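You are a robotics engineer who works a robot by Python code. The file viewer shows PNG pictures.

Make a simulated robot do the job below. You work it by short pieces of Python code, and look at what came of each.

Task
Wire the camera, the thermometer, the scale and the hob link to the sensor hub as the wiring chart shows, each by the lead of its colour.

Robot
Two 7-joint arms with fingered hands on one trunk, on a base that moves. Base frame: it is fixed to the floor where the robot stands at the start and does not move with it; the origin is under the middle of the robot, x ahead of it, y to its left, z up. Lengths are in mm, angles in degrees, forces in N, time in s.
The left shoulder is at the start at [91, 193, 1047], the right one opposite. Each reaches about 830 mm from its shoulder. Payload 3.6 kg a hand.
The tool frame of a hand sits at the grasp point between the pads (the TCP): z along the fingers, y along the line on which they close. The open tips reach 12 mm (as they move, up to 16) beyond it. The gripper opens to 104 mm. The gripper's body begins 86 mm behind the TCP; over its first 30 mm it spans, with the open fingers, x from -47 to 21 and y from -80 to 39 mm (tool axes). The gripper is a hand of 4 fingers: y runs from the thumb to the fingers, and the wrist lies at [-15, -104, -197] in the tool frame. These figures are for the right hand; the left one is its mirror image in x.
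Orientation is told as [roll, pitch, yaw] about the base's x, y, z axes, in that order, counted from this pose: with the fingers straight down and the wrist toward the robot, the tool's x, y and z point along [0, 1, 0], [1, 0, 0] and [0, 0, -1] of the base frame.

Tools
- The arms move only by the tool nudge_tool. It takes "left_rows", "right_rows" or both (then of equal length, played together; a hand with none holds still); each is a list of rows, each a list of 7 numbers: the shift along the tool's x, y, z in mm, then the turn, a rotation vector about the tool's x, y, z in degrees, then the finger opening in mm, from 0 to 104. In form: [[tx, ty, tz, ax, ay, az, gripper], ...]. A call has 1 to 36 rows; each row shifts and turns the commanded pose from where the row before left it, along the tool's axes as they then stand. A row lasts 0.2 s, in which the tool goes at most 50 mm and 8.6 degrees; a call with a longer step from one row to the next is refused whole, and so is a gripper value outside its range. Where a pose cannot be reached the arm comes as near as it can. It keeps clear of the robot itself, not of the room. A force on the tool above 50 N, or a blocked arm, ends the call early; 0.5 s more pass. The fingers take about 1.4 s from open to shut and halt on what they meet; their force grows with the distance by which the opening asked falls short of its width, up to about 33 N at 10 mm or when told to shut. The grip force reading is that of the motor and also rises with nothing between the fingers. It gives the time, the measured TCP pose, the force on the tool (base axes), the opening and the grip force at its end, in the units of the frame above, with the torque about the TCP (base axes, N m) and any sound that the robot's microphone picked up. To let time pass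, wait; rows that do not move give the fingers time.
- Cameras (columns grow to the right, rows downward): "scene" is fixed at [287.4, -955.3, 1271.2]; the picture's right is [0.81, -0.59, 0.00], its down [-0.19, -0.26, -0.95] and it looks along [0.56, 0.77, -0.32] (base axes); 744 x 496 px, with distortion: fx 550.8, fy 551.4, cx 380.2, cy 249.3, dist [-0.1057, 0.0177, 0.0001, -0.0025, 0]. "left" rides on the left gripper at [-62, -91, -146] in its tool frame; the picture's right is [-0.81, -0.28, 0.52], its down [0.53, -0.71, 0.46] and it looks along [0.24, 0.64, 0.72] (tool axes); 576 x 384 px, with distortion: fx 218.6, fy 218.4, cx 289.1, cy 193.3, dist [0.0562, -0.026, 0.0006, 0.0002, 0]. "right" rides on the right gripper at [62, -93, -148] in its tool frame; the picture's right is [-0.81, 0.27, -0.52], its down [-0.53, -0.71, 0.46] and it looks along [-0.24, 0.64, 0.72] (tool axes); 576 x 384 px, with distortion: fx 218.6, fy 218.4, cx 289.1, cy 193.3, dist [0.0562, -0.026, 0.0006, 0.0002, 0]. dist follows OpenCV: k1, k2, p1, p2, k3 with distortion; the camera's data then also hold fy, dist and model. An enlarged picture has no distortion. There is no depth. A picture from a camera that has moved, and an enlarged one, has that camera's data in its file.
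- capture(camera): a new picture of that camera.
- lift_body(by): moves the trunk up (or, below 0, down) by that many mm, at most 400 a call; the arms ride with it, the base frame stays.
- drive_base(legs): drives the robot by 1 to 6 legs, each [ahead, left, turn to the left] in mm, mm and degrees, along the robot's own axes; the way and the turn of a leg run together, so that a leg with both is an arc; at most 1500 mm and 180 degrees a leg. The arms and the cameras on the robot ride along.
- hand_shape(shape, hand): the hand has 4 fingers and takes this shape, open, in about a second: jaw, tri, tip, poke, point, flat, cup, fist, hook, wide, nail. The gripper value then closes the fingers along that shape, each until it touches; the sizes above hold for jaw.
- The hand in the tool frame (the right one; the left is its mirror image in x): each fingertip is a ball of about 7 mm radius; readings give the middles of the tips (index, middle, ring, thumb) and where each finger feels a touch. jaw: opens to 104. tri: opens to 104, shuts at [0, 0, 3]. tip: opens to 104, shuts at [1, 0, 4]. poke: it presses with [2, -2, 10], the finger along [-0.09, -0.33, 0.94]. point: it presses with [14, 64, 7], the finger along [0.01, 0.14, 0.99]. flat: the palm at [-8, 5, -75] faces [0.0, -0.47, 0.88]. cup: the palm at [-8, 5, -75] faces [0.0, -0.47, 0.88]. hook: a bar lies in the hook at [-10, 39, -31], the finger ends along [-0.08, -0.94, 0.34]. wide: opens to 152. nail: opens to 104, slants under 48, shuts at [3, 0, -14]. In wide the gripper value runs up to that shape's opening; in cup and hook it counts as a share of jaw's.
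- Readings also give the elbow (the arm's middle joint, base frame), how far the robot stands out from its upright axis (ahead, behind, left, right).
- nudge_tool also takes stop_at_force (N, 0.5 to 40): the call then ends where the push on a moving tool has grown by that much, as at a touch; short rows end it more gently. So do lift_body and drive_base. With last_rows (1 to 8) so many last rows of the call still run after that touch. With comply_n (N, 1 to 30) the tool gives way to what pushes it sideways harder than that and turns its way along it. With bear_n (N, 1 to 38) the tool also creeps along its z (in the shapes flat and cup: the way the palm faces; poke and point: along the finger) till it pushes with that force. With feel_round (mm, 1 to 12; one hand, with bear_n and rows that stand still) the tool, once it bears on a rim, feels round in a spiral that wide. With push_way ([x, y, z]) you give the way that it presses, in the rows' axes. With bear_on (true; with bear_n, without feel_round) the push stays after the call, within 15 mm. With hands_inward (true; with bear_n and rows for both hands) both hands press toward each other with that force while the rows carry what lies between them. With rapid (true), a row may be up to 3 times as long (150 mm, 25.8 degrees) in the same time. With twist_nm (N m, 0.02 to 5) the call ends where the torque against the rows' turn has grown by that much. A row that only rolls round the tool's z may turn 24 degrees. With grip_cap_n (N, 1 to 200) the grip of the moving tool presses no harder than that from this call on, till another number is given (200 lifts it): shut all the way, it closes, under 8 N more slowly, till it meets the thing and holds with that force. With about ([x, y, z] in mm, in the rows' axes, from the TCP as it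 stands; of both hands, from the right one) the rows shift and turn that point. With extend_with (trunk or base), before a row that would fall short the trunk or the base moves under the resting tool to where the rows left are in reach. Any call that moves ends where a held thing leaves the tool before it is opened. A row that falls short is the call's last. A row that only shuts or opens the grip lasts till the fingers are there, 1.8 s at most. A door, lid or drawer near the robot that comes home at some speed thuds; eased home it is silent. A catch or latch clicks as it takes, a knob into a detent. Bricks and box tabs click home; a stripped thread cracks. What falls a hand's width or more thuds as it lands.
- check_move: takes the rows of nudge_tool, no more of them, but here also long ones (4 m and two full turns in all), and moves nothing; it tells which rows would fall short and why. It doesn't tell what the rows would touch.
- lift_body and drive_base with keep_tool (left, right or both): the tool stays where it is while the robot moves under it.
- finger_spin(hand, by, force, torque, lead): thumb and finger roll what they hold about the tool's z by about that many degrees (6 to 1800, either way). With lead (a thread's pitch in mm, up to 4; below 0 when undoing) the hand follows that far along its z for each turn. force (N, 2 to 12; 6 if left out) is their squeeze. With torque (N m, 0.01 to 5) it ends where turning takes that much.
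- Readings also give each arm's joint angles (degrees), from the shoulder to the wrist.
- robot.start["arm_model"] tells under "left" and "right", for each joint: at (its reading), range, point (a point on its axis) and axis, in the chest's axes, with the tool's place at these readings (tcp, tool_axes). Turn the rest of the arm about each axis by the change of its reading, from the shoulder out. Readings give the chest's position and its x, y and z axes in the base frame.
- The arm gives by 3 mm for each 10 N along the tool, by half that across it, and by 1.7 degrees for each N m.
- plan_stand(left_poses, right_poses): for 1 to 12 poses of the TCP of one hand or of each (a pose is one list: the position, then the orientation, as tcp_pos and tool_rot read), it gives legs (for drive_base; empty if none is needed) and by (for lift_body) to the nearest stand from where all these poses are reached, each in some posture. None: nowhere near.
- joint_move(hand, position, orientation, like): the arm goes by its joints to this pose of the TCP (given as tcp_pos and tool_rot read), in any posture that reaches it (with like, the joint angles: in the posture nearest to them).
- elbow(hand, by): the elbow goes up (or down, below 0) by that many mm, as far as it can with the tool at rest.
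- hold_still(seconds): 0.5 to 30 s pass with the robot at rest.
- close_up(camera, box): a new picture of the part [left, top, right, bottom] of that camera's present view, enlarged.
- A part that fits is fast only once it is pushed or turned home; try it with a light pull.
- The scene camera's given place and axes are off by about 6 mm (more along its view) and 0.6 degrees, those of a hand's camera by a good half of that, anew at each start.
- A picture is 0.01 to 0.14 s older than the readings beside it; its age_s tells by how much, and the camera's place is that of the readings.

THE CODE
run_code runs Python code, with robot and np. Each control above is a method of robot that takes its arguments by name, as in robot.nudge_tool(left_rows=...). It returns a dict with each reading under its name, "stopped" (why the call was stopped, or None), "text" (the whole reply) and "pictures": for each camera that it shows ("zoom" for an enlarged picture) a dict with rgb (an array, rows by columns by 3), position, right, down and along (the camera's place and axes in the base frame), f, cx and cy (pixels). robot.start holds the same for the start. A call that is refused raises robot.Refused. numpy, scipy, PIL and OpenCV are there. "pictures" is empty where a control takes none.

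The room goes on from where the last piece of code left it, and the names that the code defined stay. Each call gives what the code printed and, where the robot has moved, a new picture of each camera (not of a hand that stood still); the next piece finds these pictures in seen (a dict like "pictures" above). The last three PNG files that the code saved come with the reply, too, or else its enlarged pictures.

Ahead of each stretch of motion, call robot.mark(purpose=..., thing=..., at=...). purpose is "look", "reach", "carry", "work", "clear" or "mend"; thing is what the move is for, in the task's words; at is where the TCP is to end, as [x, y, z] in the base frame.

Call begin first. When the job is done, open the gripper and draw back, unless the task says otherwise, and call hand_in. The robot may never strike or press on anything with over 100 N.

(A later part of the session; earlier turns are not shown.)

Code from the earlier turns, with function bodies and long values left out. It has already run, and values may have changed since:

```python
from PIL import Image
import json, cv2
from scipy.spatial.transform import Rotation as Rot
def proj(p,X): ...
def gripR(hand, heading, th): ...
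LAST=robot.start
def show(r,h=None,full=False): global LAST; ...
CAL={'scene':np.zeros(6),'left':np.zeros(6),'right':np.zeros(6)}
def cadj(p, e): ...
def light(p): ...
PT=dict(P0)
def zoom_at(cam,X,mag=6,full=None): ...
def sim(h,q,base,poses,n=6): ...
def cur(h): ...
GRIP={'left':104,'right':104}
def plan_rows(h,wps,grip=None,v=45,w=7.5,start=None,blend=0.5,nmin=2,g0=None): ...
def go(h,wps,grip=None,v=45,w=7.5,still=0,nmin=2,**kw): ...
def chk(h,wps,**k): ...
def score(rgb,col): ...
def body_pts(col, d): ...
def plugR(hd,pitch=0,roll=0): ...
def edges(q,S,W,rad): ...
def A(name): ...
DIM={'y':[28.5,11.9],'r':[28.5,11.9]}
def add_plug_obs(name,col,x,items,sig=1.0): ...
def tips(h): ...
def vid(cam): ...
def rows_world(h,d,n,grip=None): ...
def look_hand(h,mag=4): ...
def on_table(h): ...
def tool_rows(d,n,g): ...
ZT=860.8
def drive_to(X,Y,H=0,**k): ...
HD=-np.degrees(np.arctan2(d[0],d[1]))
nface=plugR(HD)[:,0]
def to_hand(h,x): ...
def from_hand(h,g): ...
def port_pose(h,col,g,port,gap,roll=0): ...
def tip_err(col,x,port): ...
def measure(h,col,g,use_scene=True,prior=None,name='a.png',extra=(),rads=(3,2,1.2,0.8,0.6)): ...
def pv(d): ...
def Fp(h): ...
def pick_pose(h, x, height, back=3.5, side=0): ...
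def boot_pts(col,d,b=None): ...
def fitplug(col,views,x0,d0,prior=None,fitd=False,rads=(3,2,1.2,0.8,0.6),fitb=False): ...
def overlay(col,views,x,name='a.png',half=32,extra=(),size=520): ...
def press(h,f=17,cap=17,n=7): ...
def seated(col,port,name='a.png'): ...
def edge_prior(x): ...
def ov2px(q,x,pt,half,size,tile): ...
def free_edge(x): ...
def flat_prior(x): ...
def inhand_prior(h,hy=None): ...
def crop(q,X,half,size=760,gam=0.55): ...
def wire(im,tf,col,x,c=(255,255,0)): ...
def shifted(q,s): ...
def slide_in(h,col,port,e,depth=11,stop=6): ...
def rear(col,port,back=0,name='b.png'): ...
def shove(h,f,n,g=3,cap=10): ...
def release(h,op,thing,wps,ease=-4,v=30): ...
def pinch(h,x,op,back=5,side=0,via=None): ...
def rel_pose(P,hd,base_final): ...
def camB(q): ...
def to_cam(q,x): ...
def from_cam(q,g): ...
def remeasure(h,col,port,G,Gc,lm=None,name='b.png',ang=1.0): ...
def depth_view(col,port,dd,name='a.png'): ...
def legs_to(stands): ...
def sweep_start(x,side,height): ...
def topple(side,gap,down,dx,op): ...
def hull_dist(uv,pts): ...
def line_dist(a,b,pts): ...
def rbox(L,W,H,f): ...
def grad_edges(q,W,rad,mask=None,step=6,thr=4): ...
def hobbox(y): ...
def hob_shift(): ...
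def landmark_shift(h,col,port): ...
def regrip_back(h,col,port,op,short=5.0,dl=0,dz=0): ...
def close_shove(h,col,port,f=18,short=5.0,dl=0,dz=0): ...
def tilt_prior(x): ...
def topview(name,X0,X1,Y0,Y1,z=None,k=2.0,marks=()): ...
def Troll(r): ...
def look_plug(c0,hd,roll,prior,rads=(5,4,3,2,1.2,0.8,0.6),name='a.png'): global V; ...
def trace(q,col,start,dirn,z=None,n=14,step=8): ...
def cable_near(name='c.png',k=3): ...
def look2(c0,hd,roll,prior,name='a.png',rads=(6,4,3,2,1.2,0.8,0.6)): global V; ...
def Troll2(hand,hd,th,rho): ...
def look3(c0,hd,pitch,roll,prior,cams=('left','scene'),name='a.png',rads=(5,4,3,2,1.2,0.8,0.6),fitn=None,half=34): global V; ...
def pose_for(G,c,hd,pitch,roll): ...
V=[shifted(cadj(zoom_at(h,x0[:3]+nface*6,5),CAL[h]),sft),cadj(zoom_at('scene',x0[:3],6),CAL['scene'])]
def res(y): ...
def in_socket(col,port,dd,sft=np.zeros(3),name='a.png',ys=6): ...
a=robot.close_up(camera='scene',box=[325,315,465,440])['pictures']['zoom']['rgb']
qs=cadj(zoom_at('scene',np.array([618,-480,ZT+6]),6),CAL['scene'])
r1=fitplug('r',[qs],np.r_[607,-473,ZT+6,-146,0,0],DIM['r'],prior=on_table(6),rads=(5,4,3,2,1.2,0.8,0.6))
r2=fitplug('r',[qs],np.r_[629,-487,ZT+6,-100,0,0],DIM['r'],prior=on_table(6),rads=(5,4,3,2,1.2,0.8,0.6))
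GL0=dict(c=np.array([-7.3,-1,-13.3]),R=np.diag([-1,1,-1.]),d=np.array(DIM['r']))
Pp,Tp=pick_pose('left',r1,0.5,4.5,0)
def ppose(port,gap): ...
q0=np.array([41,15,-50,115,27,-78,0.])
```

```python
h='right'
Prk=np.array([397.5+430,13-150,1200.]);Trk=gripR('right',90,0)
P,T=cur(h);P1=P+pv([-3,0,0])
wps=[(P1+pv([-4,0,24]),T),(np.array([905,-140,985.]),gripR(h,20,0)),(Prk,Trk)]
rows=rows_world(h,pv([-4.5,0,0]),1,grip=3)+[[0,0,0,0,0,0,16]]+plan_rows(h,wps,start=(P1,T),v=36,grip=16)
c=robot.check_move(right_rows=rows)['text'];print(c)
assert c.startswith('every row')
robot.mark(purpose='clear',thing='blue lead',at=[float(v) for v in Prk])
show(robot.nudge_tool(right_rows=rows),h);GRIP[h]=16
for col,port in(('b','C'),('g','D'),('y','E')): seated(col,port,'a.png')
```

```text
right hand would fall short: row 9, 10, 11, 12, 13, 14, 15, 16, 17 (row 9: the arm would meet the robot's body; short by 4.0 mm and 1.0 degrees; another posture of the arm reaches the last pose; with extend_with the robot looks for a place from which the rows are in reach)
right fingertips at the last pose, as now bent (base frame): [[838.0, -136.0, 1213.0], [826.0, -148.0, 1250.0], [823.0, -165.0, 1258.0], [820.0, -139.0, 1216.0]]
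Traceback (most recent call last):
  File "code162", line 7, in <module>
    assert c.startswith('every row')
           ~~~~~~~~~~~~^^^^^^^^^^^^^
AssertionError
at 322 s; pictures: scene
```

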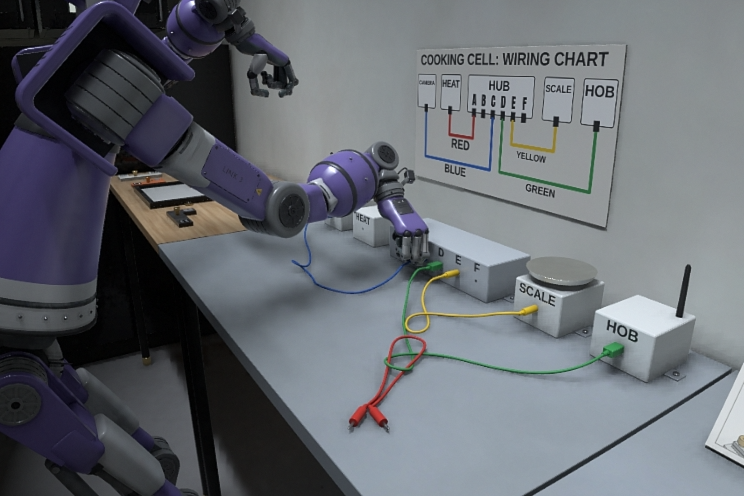

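```python
def lean(T,deg): return Rot.from_euler('y',-deg,degrees=True).as_matrix()@T
cands={
'a':[(np.array([890,-190,955.]),gripR(h,40,0)),(np.array([850,-190,1030.]),gripR(h,85,0)),(Prk,Trk)],
'b':[(np.array([890,-190,955.]),gripR(h,40,0)),(np.array([860,-200,1040.]),lean(gripR(h,85,0),10)),(Prk+[40,-40,0],lean(Trk,20))],
'c':[(np.array([900,-200,960.]),gripR(h,35,0)),(Prk+[40,-60,0],lean(Trk,25))],
}
for k,w_ in cands.items():
    rows=rows_world(h,pv([-4.5,0,0]),1,grip=3)+[[0,0,0,0,0,0,16]]+plan_rows(h,[(P1+pv([-4,0,24]),T)]+w_,start=(P1,T),v=36,grip=16)
    print(k,len(rows),robot.check_move(right_rows=rows)['text'].split('\n')[0])
    sim(h,np.array(LAST['right_joint angles']),(397.5,13,-0.7),[(str(i),w[0],w[1]) for i,w in enumerate(w_)])
```

```text
a 21 right hand would fall short: row 16, 17, 18, 19, 20, 21 (row 16: the arm would meet the robot's body; short by 22.0 mm and 3.0 degrees; another posture of the arm reaches the last pose; with extend_with the robot looks for a place from which the rows are in reach)
(397.5, 13, -0.7) 0 maxerr 0.0 minmargin 0 [  45.    1.  -13.  113.  -28. -115.   45.] elbow [ 599. -183.  966.] min z 966
(397.5, 13, -0.7) 1 maxerr 0.1 minmargin 0 [  51.  -22.   16.  132.  -24. -115.  -27.] elbow [ 616.  -71. 1000.] min z 963
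(397.5, 13, -0.7) 2 maxerr 82.6 minmargin 0 [  60.  -23.   -6.  140.  -36. -115.  -21.] elbow [ 647.  -58. 1032.] min z 1004
b 21 every row is in reach
(397.5, 13, -0.7) 0 maxerr 0.0 minmargin 0 [  45.    1.  -13.  113.  -28. -115.   45.] elbow [ 599. -183.  966.] min z 966
(397.5, 13, -0.7) 1 maxerr 0.0 minmargin 2 [  43.   12.   -1.  136.    8. -110.   12.] elbow [ 584. -245.  965.] min z 959
(397.5, 13, -0.7) 2 maxerr 0.1 minmargin 0 [  77.   36.  -19.  136.   38. -115.   42.] elbow [ 671. -361. 1116.] min z 977
c 17 right hand would fall short: row 16, 17 (row 16: joint 2, 6 at its end (1 is at the shoulder); short by 14.0 mm and 3.0 degrees; another posture of the arm reaches the last pose; with extend_with the robot looks for a place from which the rows are in reach)
(397.5, 13, -0.7) 0 maxerr 0.0 minmargin 0 [  48.   -0.  -11.  109.  -31. -115.   47.] elbow [ 611. -176.  973.] min z 973
(397.5, 13, -0.7) 1 maxerr 13.1 minmargin 0 [  69.  -23.   16.  141.  -19. -115.  -32.] elbow [ 681.  -69. 1064.] min z 973
at 322 s; pictures: scene
```

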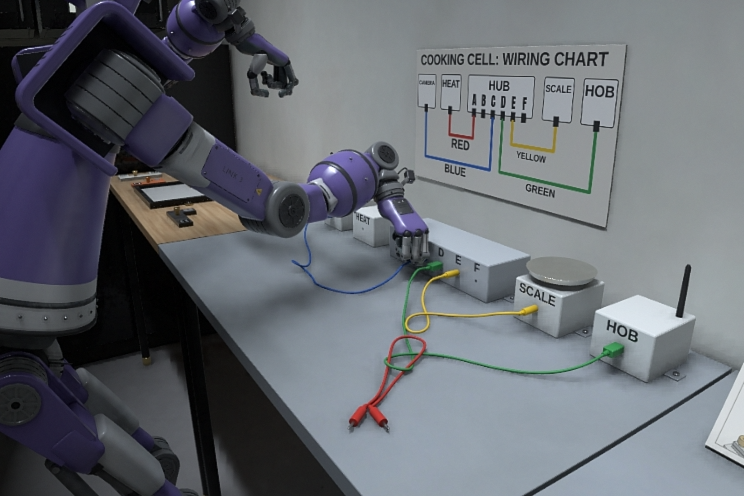

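```python
w_=cands['b']
rows=rows_world(h,pv([-4.5,0,0]),1,grip=3)+[[0,0,0,0,0,0,16]]+plan_rows(h,[(P1+pv([-4,0,24]),T)]+w_,start=(P1,T),v=36,grip=16)
robot.mark(purpose='clear',thing='blue lead',at=[float(v) for v in w_[-1][0]])
show(robot.nudge_tool(right_rows=rows),h);GRIP[h]=16
for col,port in(('b','C'),('g','D'),('y','E'),('g','hob')): seated(col,port,'a.png')
a=robot.close_up(camera='scene',box=[385,235,480,298])['pictures']['zoom']['rgb'];Image.fromarray(a).resize((1116,int(1116*a.shape[0]/a.shape[1])),Image.LANCZOS).save('s.png')
```

```text
t 327.2 stopped None base [397.5, 13.0, -0.7]
right tcp [870.3, -179.4, 1202.1] rot [0.0, -20.0, 0.4] F [0.4, -0.1, 0.1] T [-0.01, -0.01, 0.03] w 16.9 gf 0.0
  q [77.1, 35.7, -17.0, 135.3, 38.6, -115.4, 40.2] elbow [671.7, -354.9, 1113.0] tips [[3.4, 16.3, -14.2], [-7.6, -4.3, -47.3], [-24.8, -7.1, -55.3], [2.9, -16.4, -14.4]]
  | right joints allow a turn about the tool's z of: [100.0, -230.0]
C depth etc [ 8.99 -0.01  0.12 -0.02  0.6  -0.42] of 9
D depth etc [13.88 -0.08  0.33 -0.16  1.33 -0.28] of 14
E depth etc [14.4  -0.06  0.13 -0.12  0.11  0.  ] of 14
hob depth etc [13.3  -0.22  0.59 -0.47  0.59 -0.24] of 14
at 327 s; pictures: scene, right, a.png, s.png
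```

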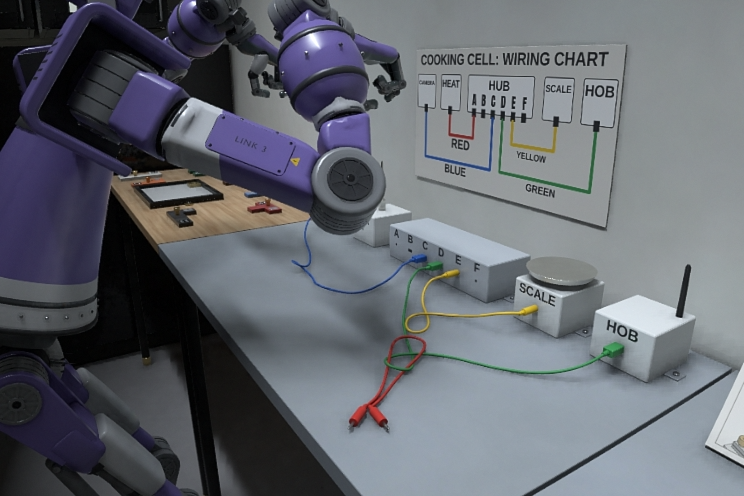

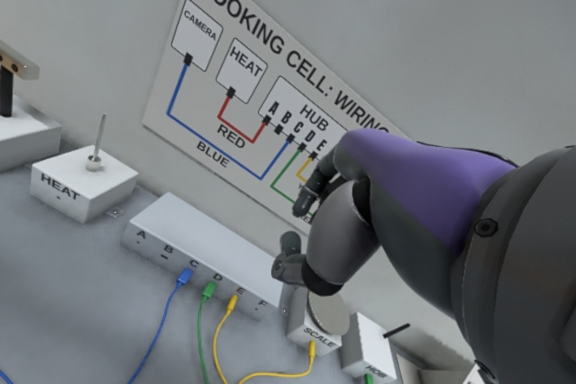

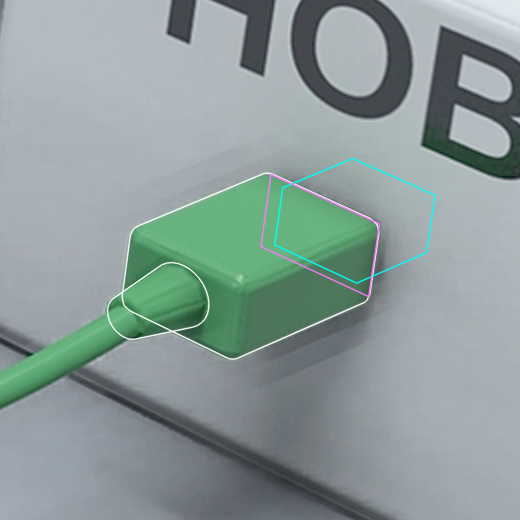

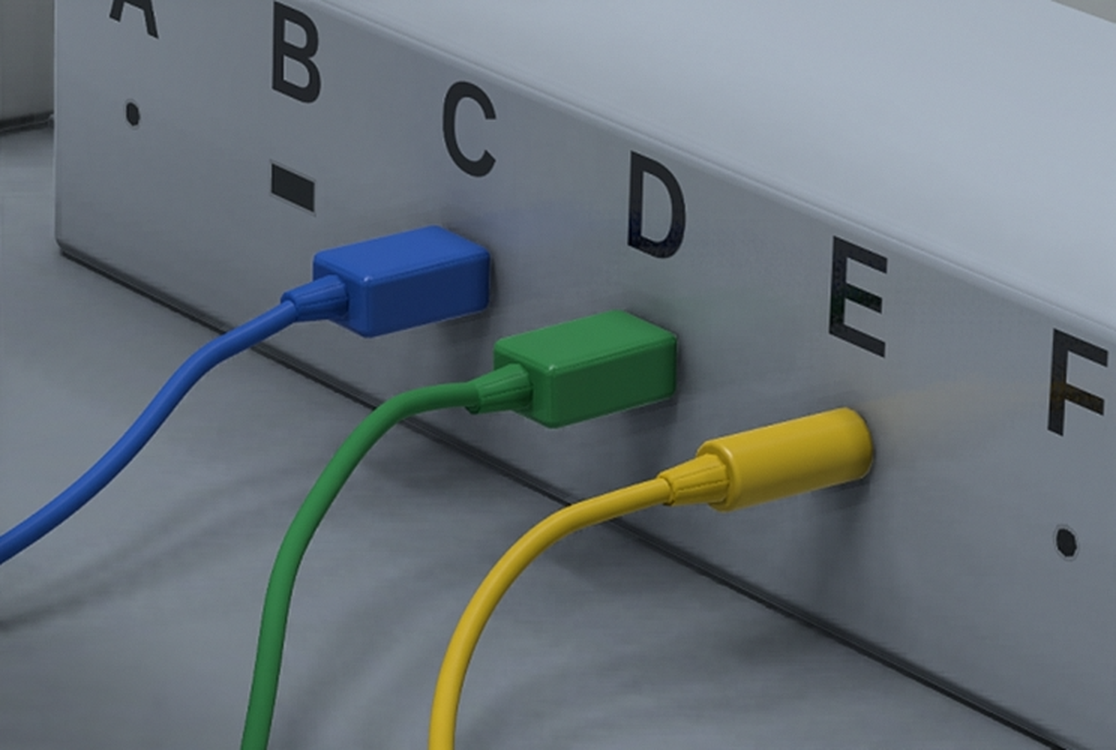

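```python
h='left'
Pp,Tp=pick_pose(h,r1,0.5,4.5,0)
robot.mark(purpose='reach',thing='red lead',at=[float(v) for v in Pp])
drive_to(250,-420,0)
a1=plugR(r1[3])[:,0]
wp=[(Pp+a1*38+[10,25,110],gripR(h,-135,0)),(Pp+a1*38+[0,0,22],Tp)]
chk(h,wp+[(Pp+a1*38,Tp),(Pp,Tp),(Pp+[0,0,30],Tp)],grip=20)
```

```text
t 331.9 stopped None base [246.3, -420.8, -0.9]
left tcp [681.8, -277.1, 1201.2] rot [0.2, 0.6, -0.3] F [-0.1, -0.3, -0.1] T [-0.05, 0.01, -0.03] w 22.7 gf 0.0
  q [119.0, 50.1, -62.6, 126.7, 77.5, -104.5, 71.0] elbow [526.5, -7.7, 1274.0] tips [[-3.6, 18.4, -14.6], [8.8, -3.4, -47.9], [24.8, -7.0, -54.5], [-2.2, -18.9, -14.3]]
right tcp [722.5, -613.4, 1200.5] rot [0.2, -20.1, 0.2] F [1.1, -0.3, 0.1] T [0.01, 0.0, 0.0] w 16.9 gf 0.0
  q [76.9, 35.7, -16.9, 135.3, 38.5, -115.3, 40.2] elbow [524.1, -786.9, 1109.4] tips [[3.4, 16.3, -14.2], [-7.6, -4.3, -47.3], [-24.8, -7.1, -55.3], [2.9, -16.4, -14.4]]
every row is in reach
left fingertips at the last pose, as now bent (base frame): [[623.0, -489.0, 898.0], [621.0, -465.0, 932.0], [634.0, -453.0, 939.0], [604.0, -458.0, 899.0]]
at 332 s; pictures: scene, right, left
```

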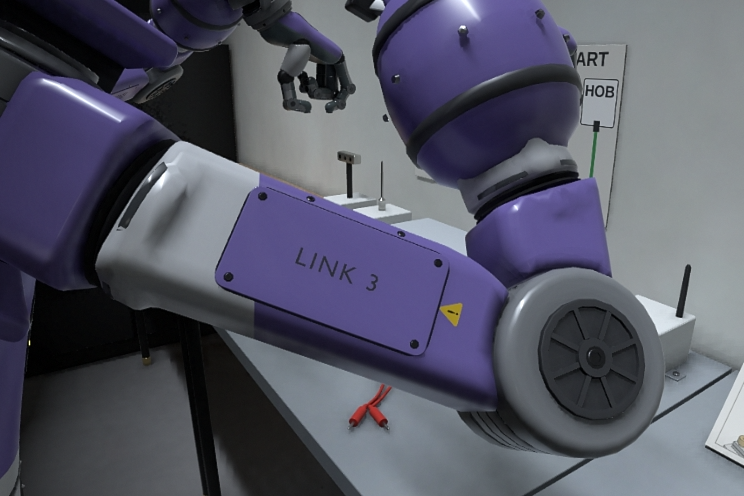

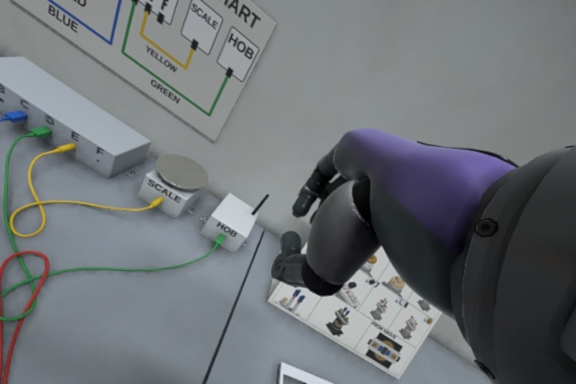

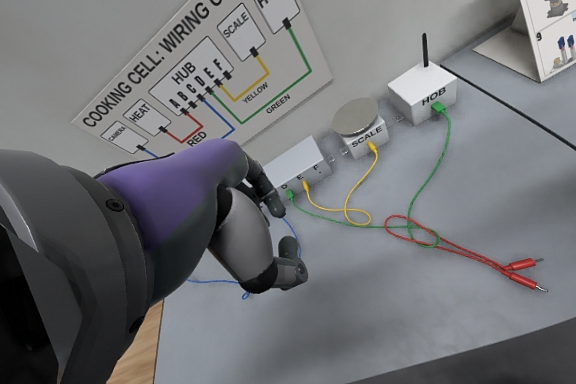

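```python
go(h,wp,grip=20,v=40,still=1)
def look_red(xs,cams=('left','scene'),name='a.png',half=48):
    global V
    c=np.mean([x_[:3] for x_ in xs],0);V=[cadj(zoom_at(k,c,6 if k=='scene' else 4),CAL[k]) for k in cams];out=[];ims=[crop(q,c,half,700,0.8) for q in V]
    for x_ in xs:
        y=fitplug('r',V,x_[:6],DIM['r'],prior=on_table(6),rads=(4,3,2,1.2,0.8,0.6));print(y[:4],fitplug.n,'in hand',to_hand(h,y)['c']);out.append(y)
        for im,t in ims:
            for W in(body_pts('r',y[6:]),boot_pts('r',y[6:])): cv2.polylines(im,[cv2.convexHull(np.round(t(y[:3]+W@plugR(*y[3:6]).T)*8).astype(np.int32))],True,(255,255,0),1,cv2.LINE_AA,3)
    for im,t in ims:
        for t_ in tips(h)[[0,3]]: cv2.drawMarker(im,tuple(int(v) for v in t(t_)[0]),(0,255,255),0,10)
    Image.fromarray(np.concatenate([i[0] for i in ims],1)).save(name);return out
r1,r2=look_red([r1,r2])
```

```text
t 334.6 stopped None base [246.2, -420.9, -0.9]
left tcp [584.7, -493.2, 875.5] rot [0.2, 0.1, -58.5] F [-0.6, -0.5, 0.5] T [0.02, 0.0, 0.01] w 20.2 gf 0.1
  q [84.1, 27.7, -96.8, 123.8, 32.2, -61.1, 47.9] elbow [563.7, -111.1, 1099.7] tips [[-2.5, 17.1, -13.4], [7.9, -4.1, -47.3], [24.8, -7.0, -54.5], [-2.1, -18.6, -15.1]]
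  | left joints allow a turn about the tool's z of: [210.0, -120.0]
[ 608.95 -476.32  866.93 -148.78] [(0, 0, 7), (1, 0, 71), (1, 1, 3)] in hand [29.46 -1.71  8.67]
[ 628.02 -491.75  866.8  -100.04] [(1, 0, 30), (1, 1, 5)] in hand [37.66 21.41  8.79]
at 335 s; pictures: scene, left, a.png
```

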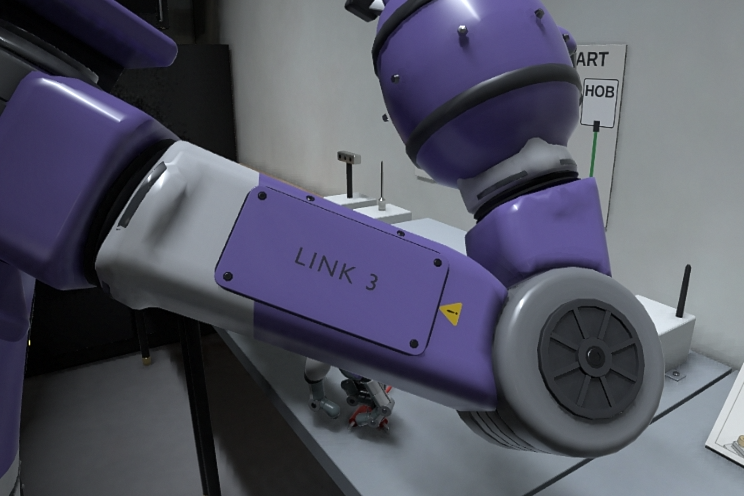

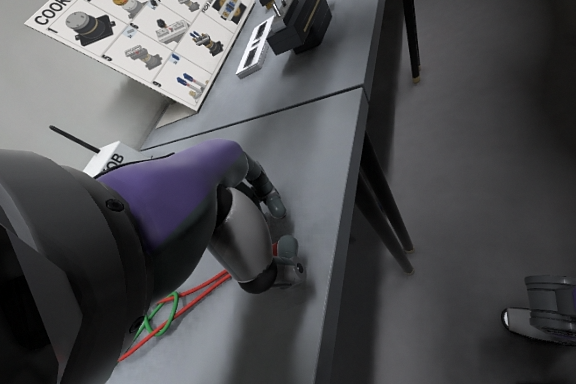

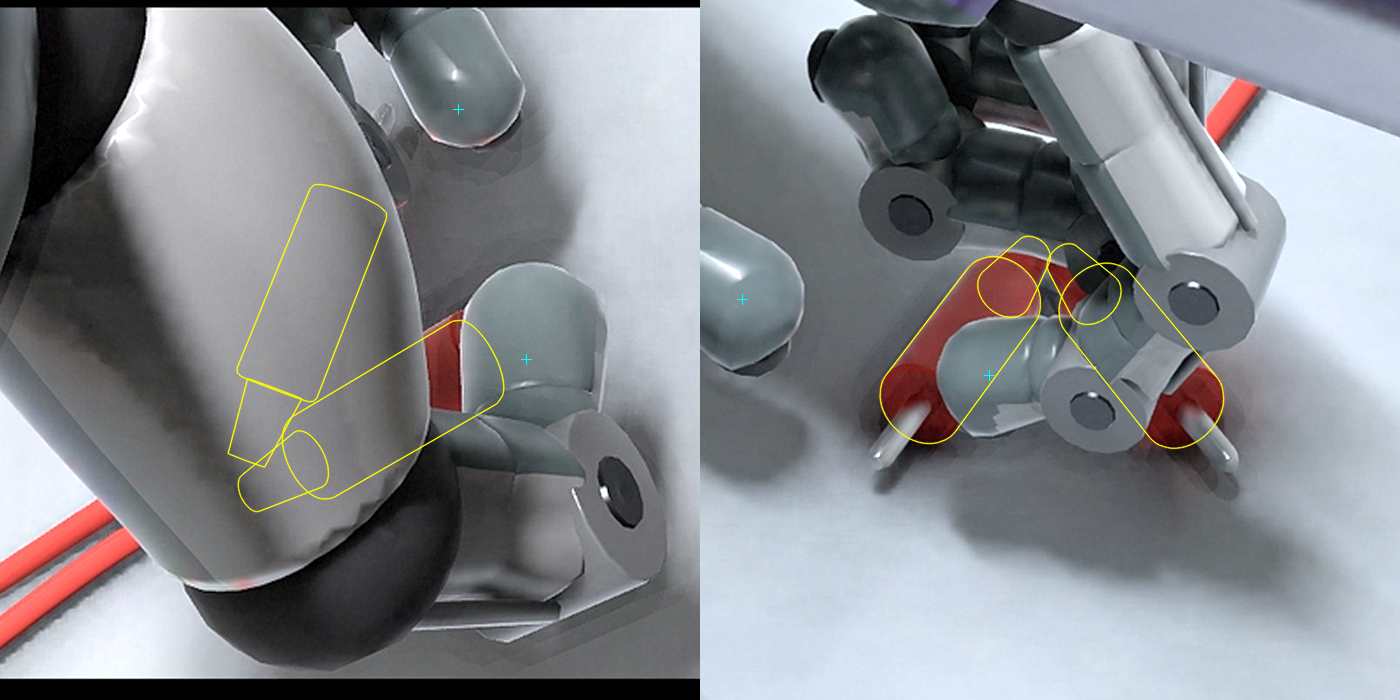

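```python
P,T=cur(h);Pp,Tp=pick_pose(h,r1,1.3,4.5,0.8)
rows=plan_rows(h,[(Pp+a1*32+[0,0,1],Tp),(Pp+a1*24,Tp),(Pp,Tp)],grip=20,v=7,blend=0.4)
show(robot.nudge_tool(left_rows=rows,stop_at_force=6),h)
r1,=look_red([r1])
```

```text
t 337.2 stopped None base [246.2, -420.9, -0.9]
left tcp [615.8, -473.5, 855.5] rot [-0.2, -0.2, -58.8] F [0.4, 0.3, -0.3] T [-0.03, -0.03, 0.0] w 20.5 gf 0.0
  q [85.1, 31.5, -98.2, 118.2, 35.4, -52.1, 42.5] elbow [558.6, -91.0, 1105.8] tips [[-2.5, 17.1, -13.4], [7.9, -4.1, -47.3], [24.8, -7.0, -54.5], [-2.1, -18.6, -15.1]]
  | left joints allow a turn about the tool's z of: [30.0, -80.0]
[ 611.7  -471.21  867.43 -138.38] [(0, 0, 82), (0, 1, 3), (1, 0, 83), (1, 1, 4)] in hand [ -2.36  -4.04 -11.93]
at 337 s; pictures: scene, left, a.png
```

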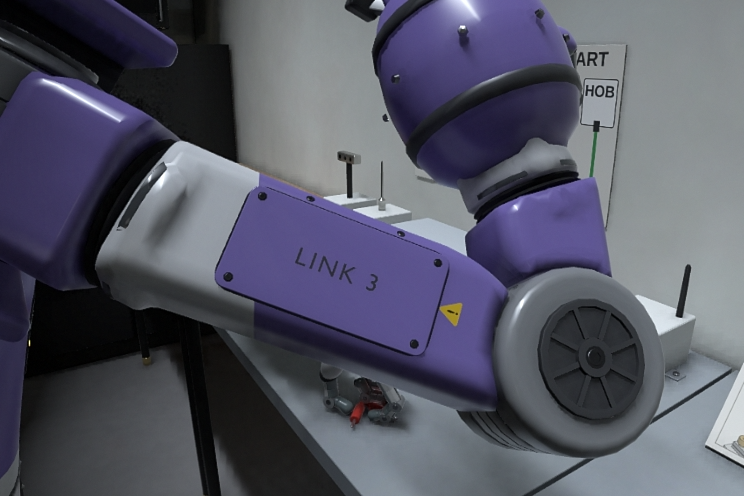

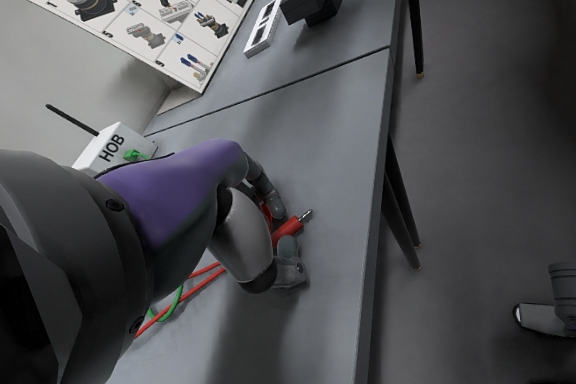

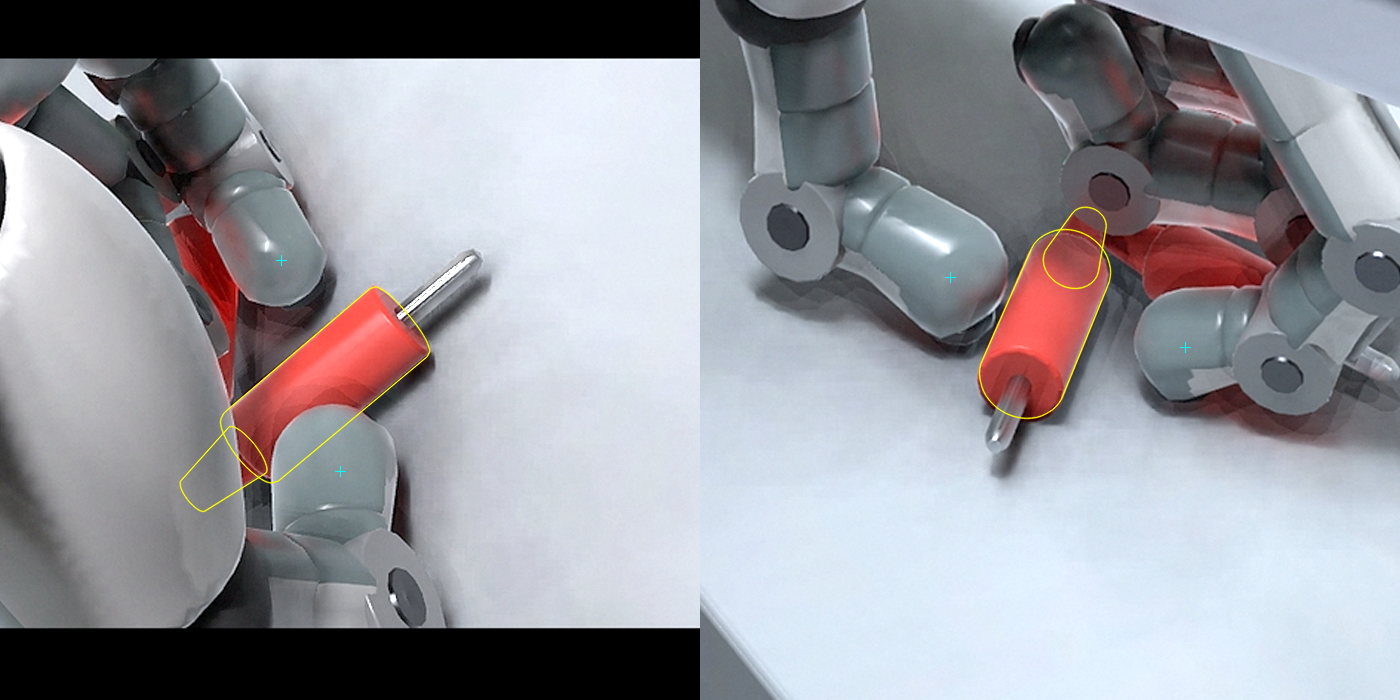

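```python
pinch(h,r1,20,back=3.5,side=0.8)
assert LAST['left_grip_force']>3 and LAST['left_width']>6
GL0['c']=np.array([-5,-1,-13.3])
x=measure(h,'r',GL0)
```

```text
touch [615.5, -467.3, 852.9] [0.12, 0.04, 1.26] [[-6.4, 15.9, -7.0], None, None, [-2.4, -17.8, -7.2]]
t 340.5 stopped None base [246.2, -420.9, -0.9]
left tcp [615.2, -467.3, 853.2] rot [0.0, -0.1, -48.4] F [-0.2, -1.4, 1.2] T [-0.03, -0.01, -0.03] w 8.9 gf 5.0
  q [80.5, 31.2, -95.3, 120.6, 27.2, -60.8, 53.1] elbow [547.9, -91.8, 1090.1] tips [[-2.4, 11.0, -13.9], [7.6, -4.4, -51.1], [25.2, -7.9, -59.0], [-2.4, -13.1, -15.6]]
  | left_mean force: [0.78, -0.45, 3.23]
  | left_touch: [[-4.5, 9.6, -10.8], -, -, [-2.6, -7.4, -15.6]]
  | right_mean force: [-0.14, 0.13, -0.04]
  | left joints allow a turn about the tool's z of: [40.0, -70.0]
plug [ 612.25 -469.49  867.33 -134.8    -0.7     0.1 ] n [(0, 0, 99), (1, 0, 73), (1, 1, 2)] sd [0.08 0.07 0.07 0.26 0.47] in hand [ -3.66  -0.3  -14.13]
at 341 s; pictures: scene, left, a.png
```

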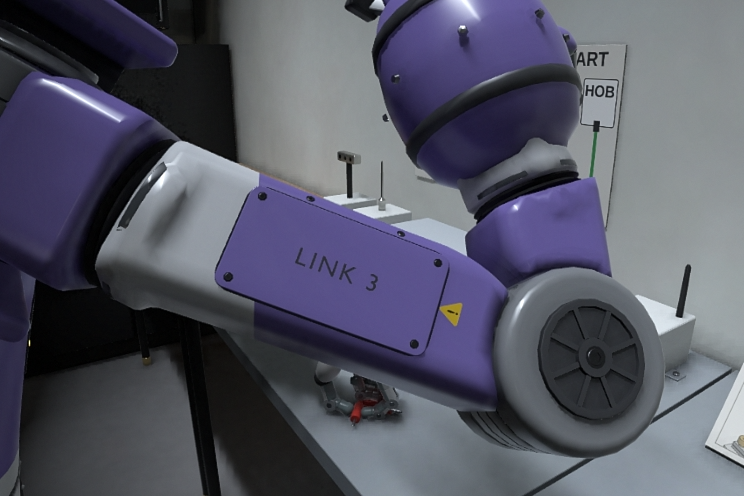

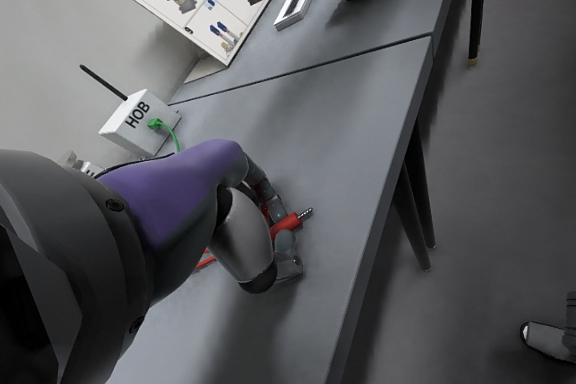

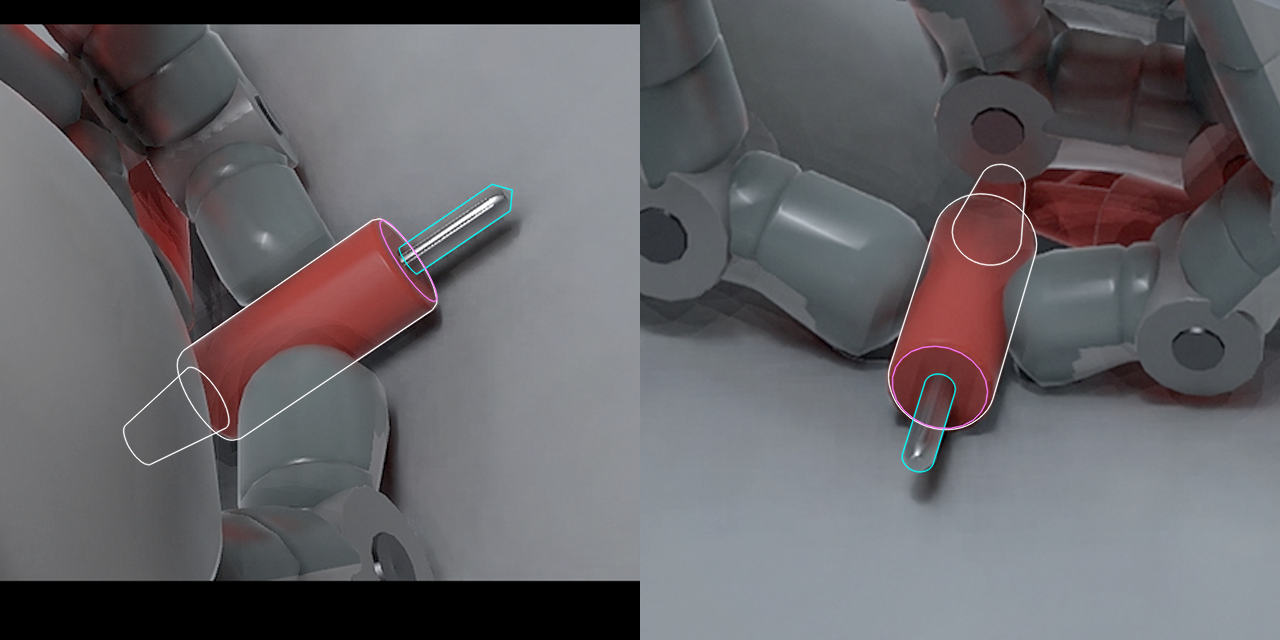

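```python
P,T=cur(h);G=to_hand(h,x)
for k,(p,hd,pit) in enumerate([((570,-630,1000),-125,0),((560,-640,950),-125,0),((545,-590,1020),-130,0),((540,-590,1020),-130,15),((560,-660,930),-120,0)]):
    T2=plugR(hd,pit,0)@plugR(hd).T@gripR(h,hd,0)
    print(k,np.linalg.norm(np.array(p)+[0,0,13]-[717,-400,868]).round(),end=' ')
    print(robot.check_move(left_rows=plan_rows(h,[(P+[0,0,25],T),(np.array(p,float),T2)],v=25,grip=0))['text'].split('\n')[0])
```

```text
0 309.0 every row is in reach
1 302.0 every row is in reach
2 305.0 every row is in reach
3 308.0 every row is in reach
4 313.0 every row is in reach
at 341 s; pictures: scene
```

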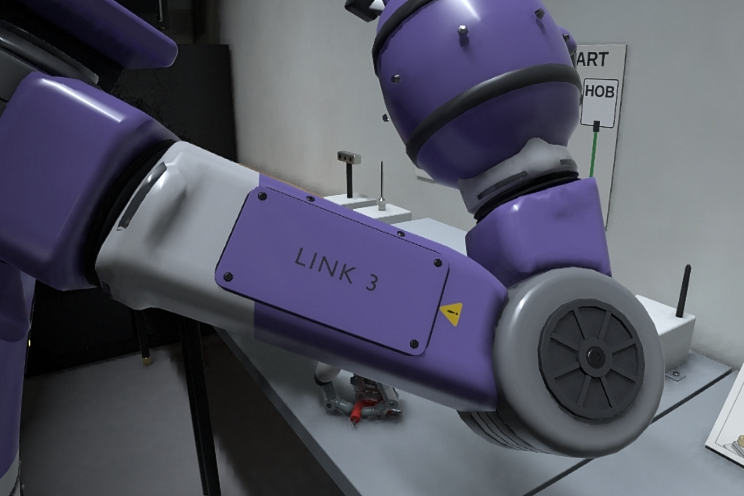

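```python
Pe=np.array([560,-630,975.]);Te=gripR(h,-125,0)
robot.mark(purpose='carry',thing='red lead',at=[float(v) for v in Pe])
rows=[[0]*7]+tool_rows([0,0,-16],2,0)+plan_rows(h,[(P+[-6,-12,36],T),(P+(Pe-P)*0.6,gripR(h,-130,0))],start=(P+[0,0,16],T),v=18,grip=0)
show(robot.nudge_tool(left_rows=rows,grip_cap_n=8),h)
def loop_view(c=(700,-410,870),name='s.png'):
    ims=[]
    for cam,mag in(('right',2.5),('left',2.5)):
        q=zoom_at(cam,np.array(c,float),mag);ims.append(cv2.resize(q['rgb'],(780,520),interpolation=cv2.INTER_CUBIC))
    Image.fromarray(np.concatenate(ims,1)).save(name)
loop_view()
```

```text
t 343.2 stopped None base [246.2, -420.9, -0.9]
left tcp [582.4, -562.9, 925.6] rot [0.1, -0.1, -40.1] F [0.6, 0.3, 0.3] T [0.03, 0.01, 0.02] w 6.7 gf 7.9
  q [83.7, 9.7, -90.2, 120.1, 29.3, -85.2, 67.7] elbow [582.9, -207.3, 1091.3] tips [[-3.8, 9.5, -14.2], [7.5, -3.4, -58.0], [25.3, -5.6, -65.7], [-3.1, -12.0, -15.1]]
  | left_touch: [[-4.1, 4.4, -13.4], -, -, [-1.8, -7.0, -14.1]]
  | left joints allow a turn about the tool's z of: [200.0, -100.0]
at 344 s; pictures: scene, left, s.png
```

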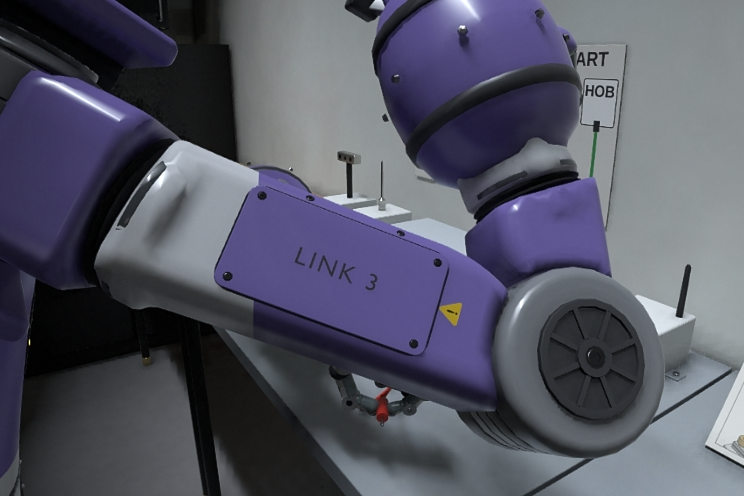

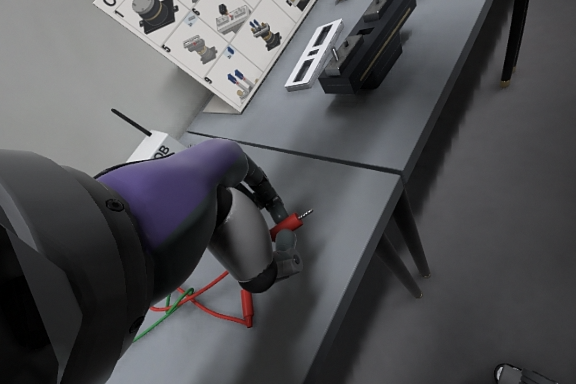

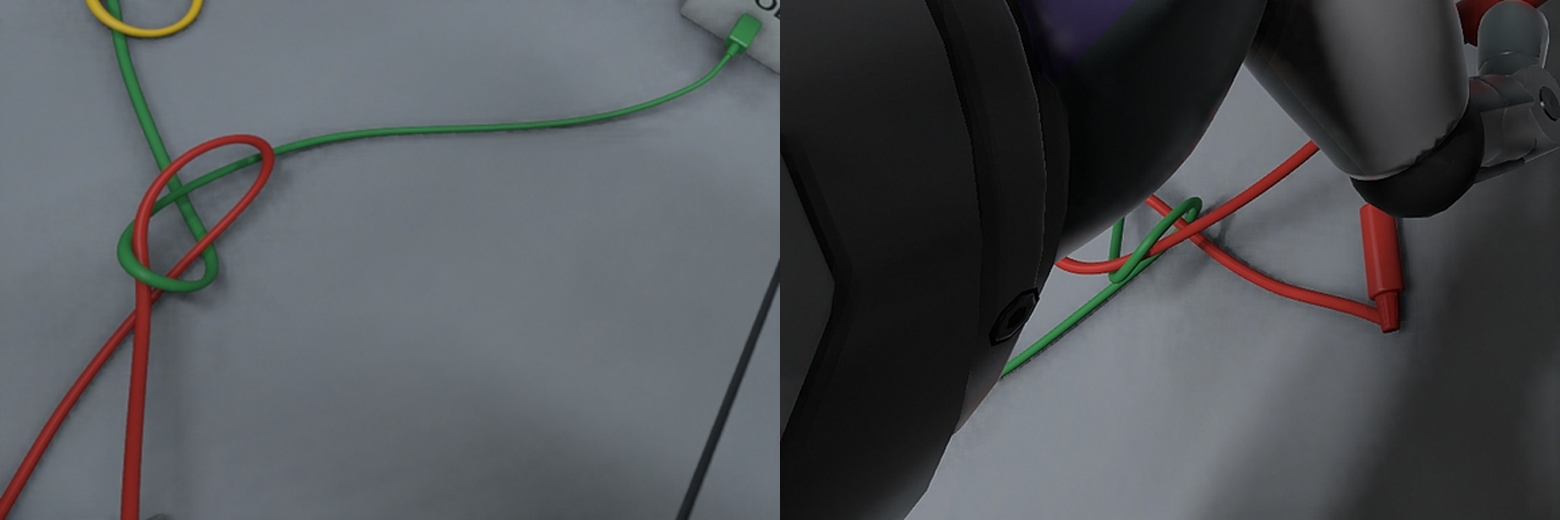

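```python
def topview2(cam,X0,X1,Y0,Y1,z=None,k=3.0,mag=None):
    c=np.array([(X0+X1)/2,(Y0+Y1)/2,ZT])
    q=cadj(zoom_at(cam,c,mag) if mag else robot.capture(camera=cam)['pictures'][cam],CAL[cam]);z=z or ZT+3
    xs=np.arange(X1,X0,-1/k);ys=np.arange(Y1,Y0,-1/k);YY,XX=np.meshgrid(ys,xs)
    uv=proj(q,np.stack([XX.ravel(),YY.ravel(),np.full(XX.size,z)],1)).reshape(*XX.shape,2).astype(np.float32)
    im=cv2.remap(q['rgb'],uv[...,0],uv[...,1],cv2.INTER_CUBIC);im=(255*(im/255.)**0.7).astype(np.uint8)
    for X in range(int(np.ceil(X0/50))*50,X1,50): cv2.line(im,(0,int((X1-X)*k)),(im.shape[1],int((X1-X)*k)),(255,255,255),1);cv2.putText(im,str(X),(2,int((X1-X)*k)-2),0,0.45,(255,255,0))
    for Y in range(int(np.ceil(Y0/50))*50,Y1,50): cv2.line(im,(int((Y1-Y)*k),0),(int((Y1-Y)*k),im.shape[0]),(255,255,255),1);cv2.putText(im,str(Y),(int((Y1-Y)*k)+2,12),0,0.45,(255,255,0))
    return im
Image.fromarray(topview2('right',550,1020,-640,-150,k=2)).save('top.png')
q=zoom_at('right',np.array([715,-420,875.]),6);Image.fromarray((255*(q['rgb']/255.)**0.7).astype(np.uint8)).resize((1152,768),Image.LANCZOS).save('s.png')
Image.fromarray(topview2('left',540,780,-560,-340,k=3,mag=2)).save('l.png')
```

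```text
at 344 s; pictures: top.png, s.png, l.png
```

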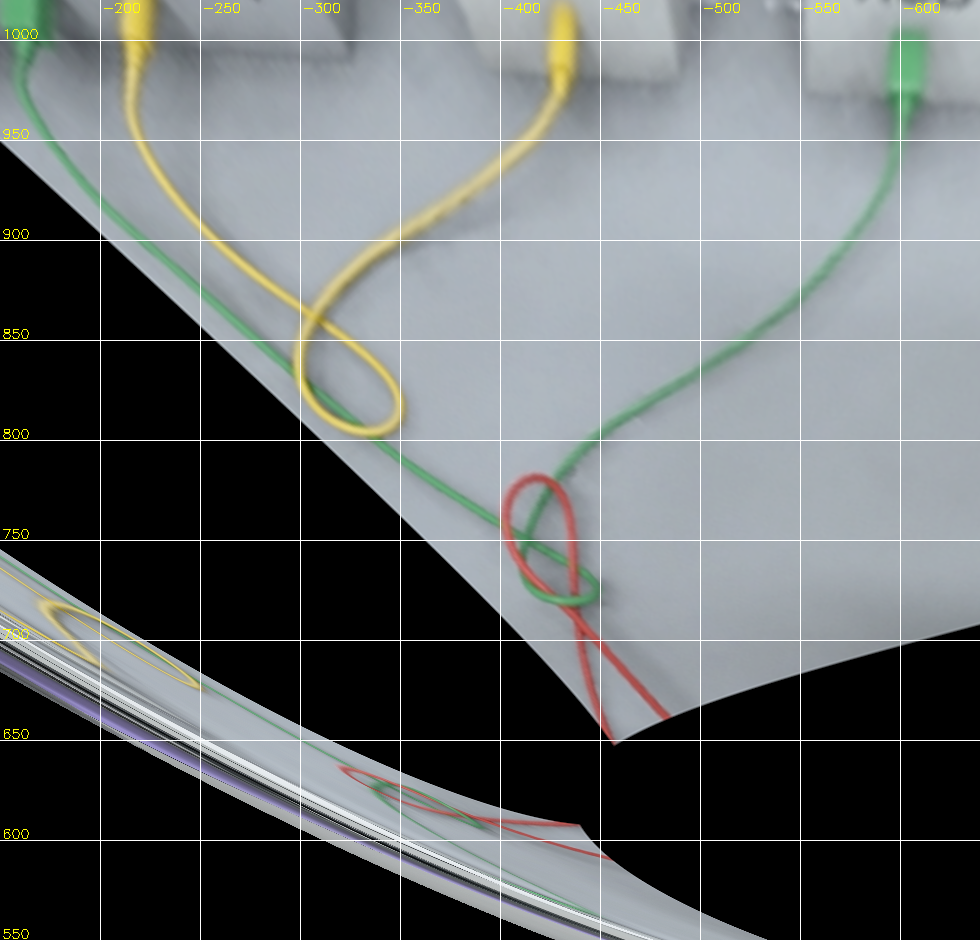

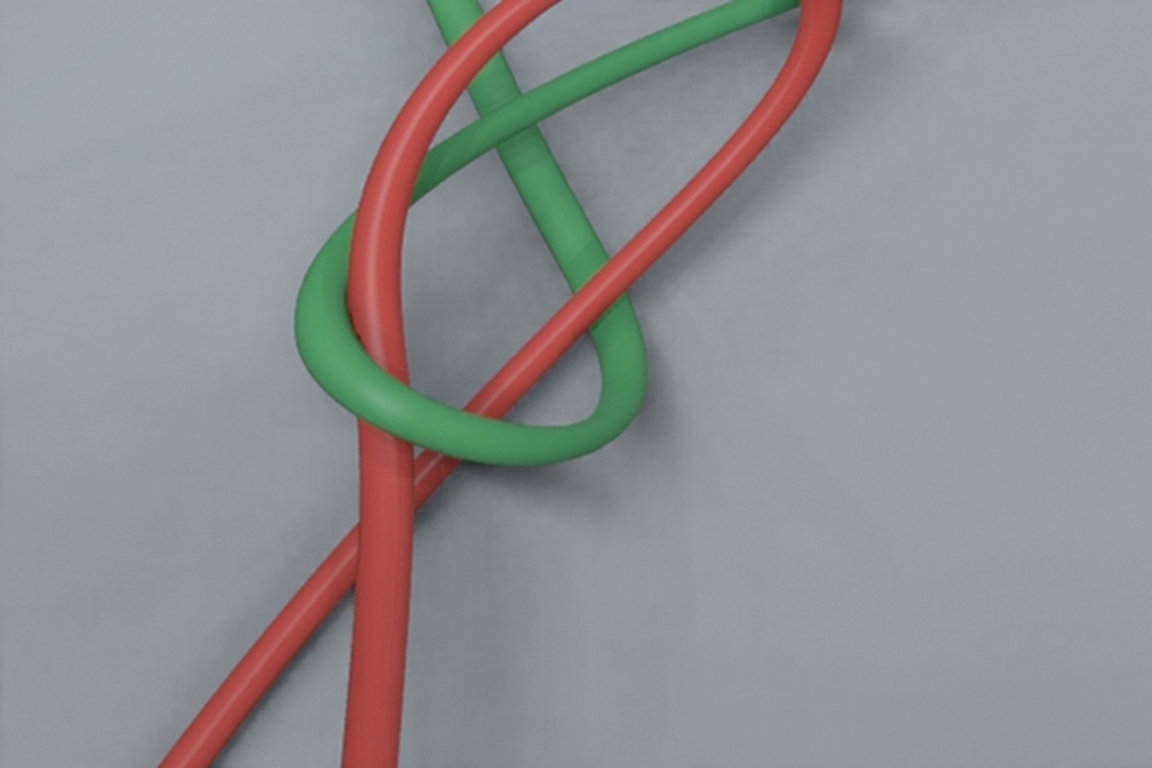

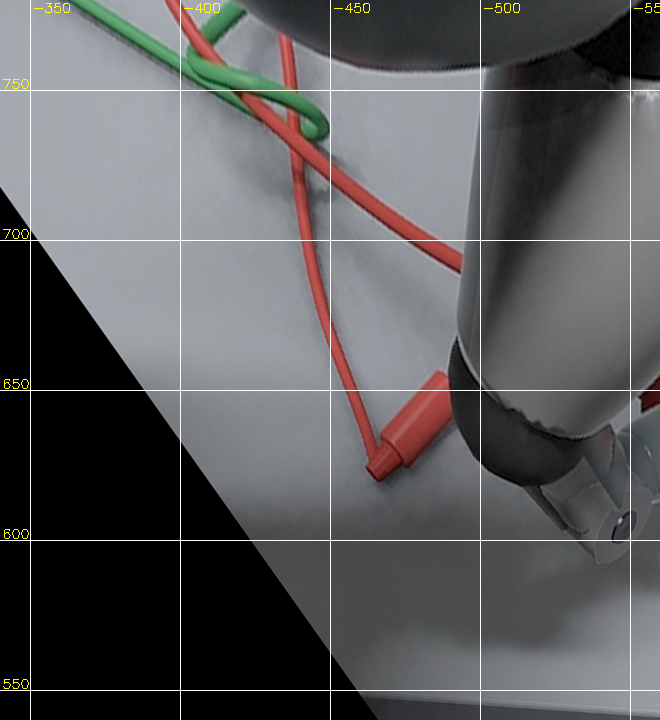

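```python
P,T=cur(h);Pn=P+np.array([-28,-38,26])
go(h,[(Pn,gripR(h,-130,0))],v=12,still=2)
def tangle():
    q=zoom_at('right',np.array([715,-430,885.]),4);a=cv2.resize((255*(q['rgb']/255.)**0.7).astype(np.uint8),(840,560),interpolation=cv2.INTER_CUBIC)
    q=zoom_at('left',np.array([690,-450,880.]),3);b=cv2.resize((255*(q['rgb']/255.)**0.7).astype(np.uint8),(840,560),interpolation=cv2.INTER_CUBIC)
    Image.fromarray(np.concatenate([a,b],1)).save('s.png')
tangle()
```

```text
t 345.3 stopped None base [246.2, -420.9, -0.9]
left tcp [554.8, -603.2, 949.2] rot [0.0, 0.1, -39.6] F [0.3, 0.8, 0.0] T [0.02, -0.03, -0.03] w 6.7 gf 7.8
  q [84.1, -0.1, -88.6, 117.7, 30.2, -92.5, 70.6] elbow [584.5, -259.3, 1092.8] tips [[-3.8, 9.5, -14.2], [7.5, -3.4, -58.0], [25.3, -5.6, -65.7], [-3.1, -12.0, -15.1]]
  | left_mean force: [-0.1, -0.01, -0.17]
  | left_touch: [[-3.8, 5.0, -12.2], -, -, [-1.5, -6.9, -13.7]]
  | right_mean force: [-0.04, 0.1, 0.35]
  | left joints allow a turn about the tool's z of: [160.0, -40.0]
at 346 s; pictures: scene, left, s.png
```

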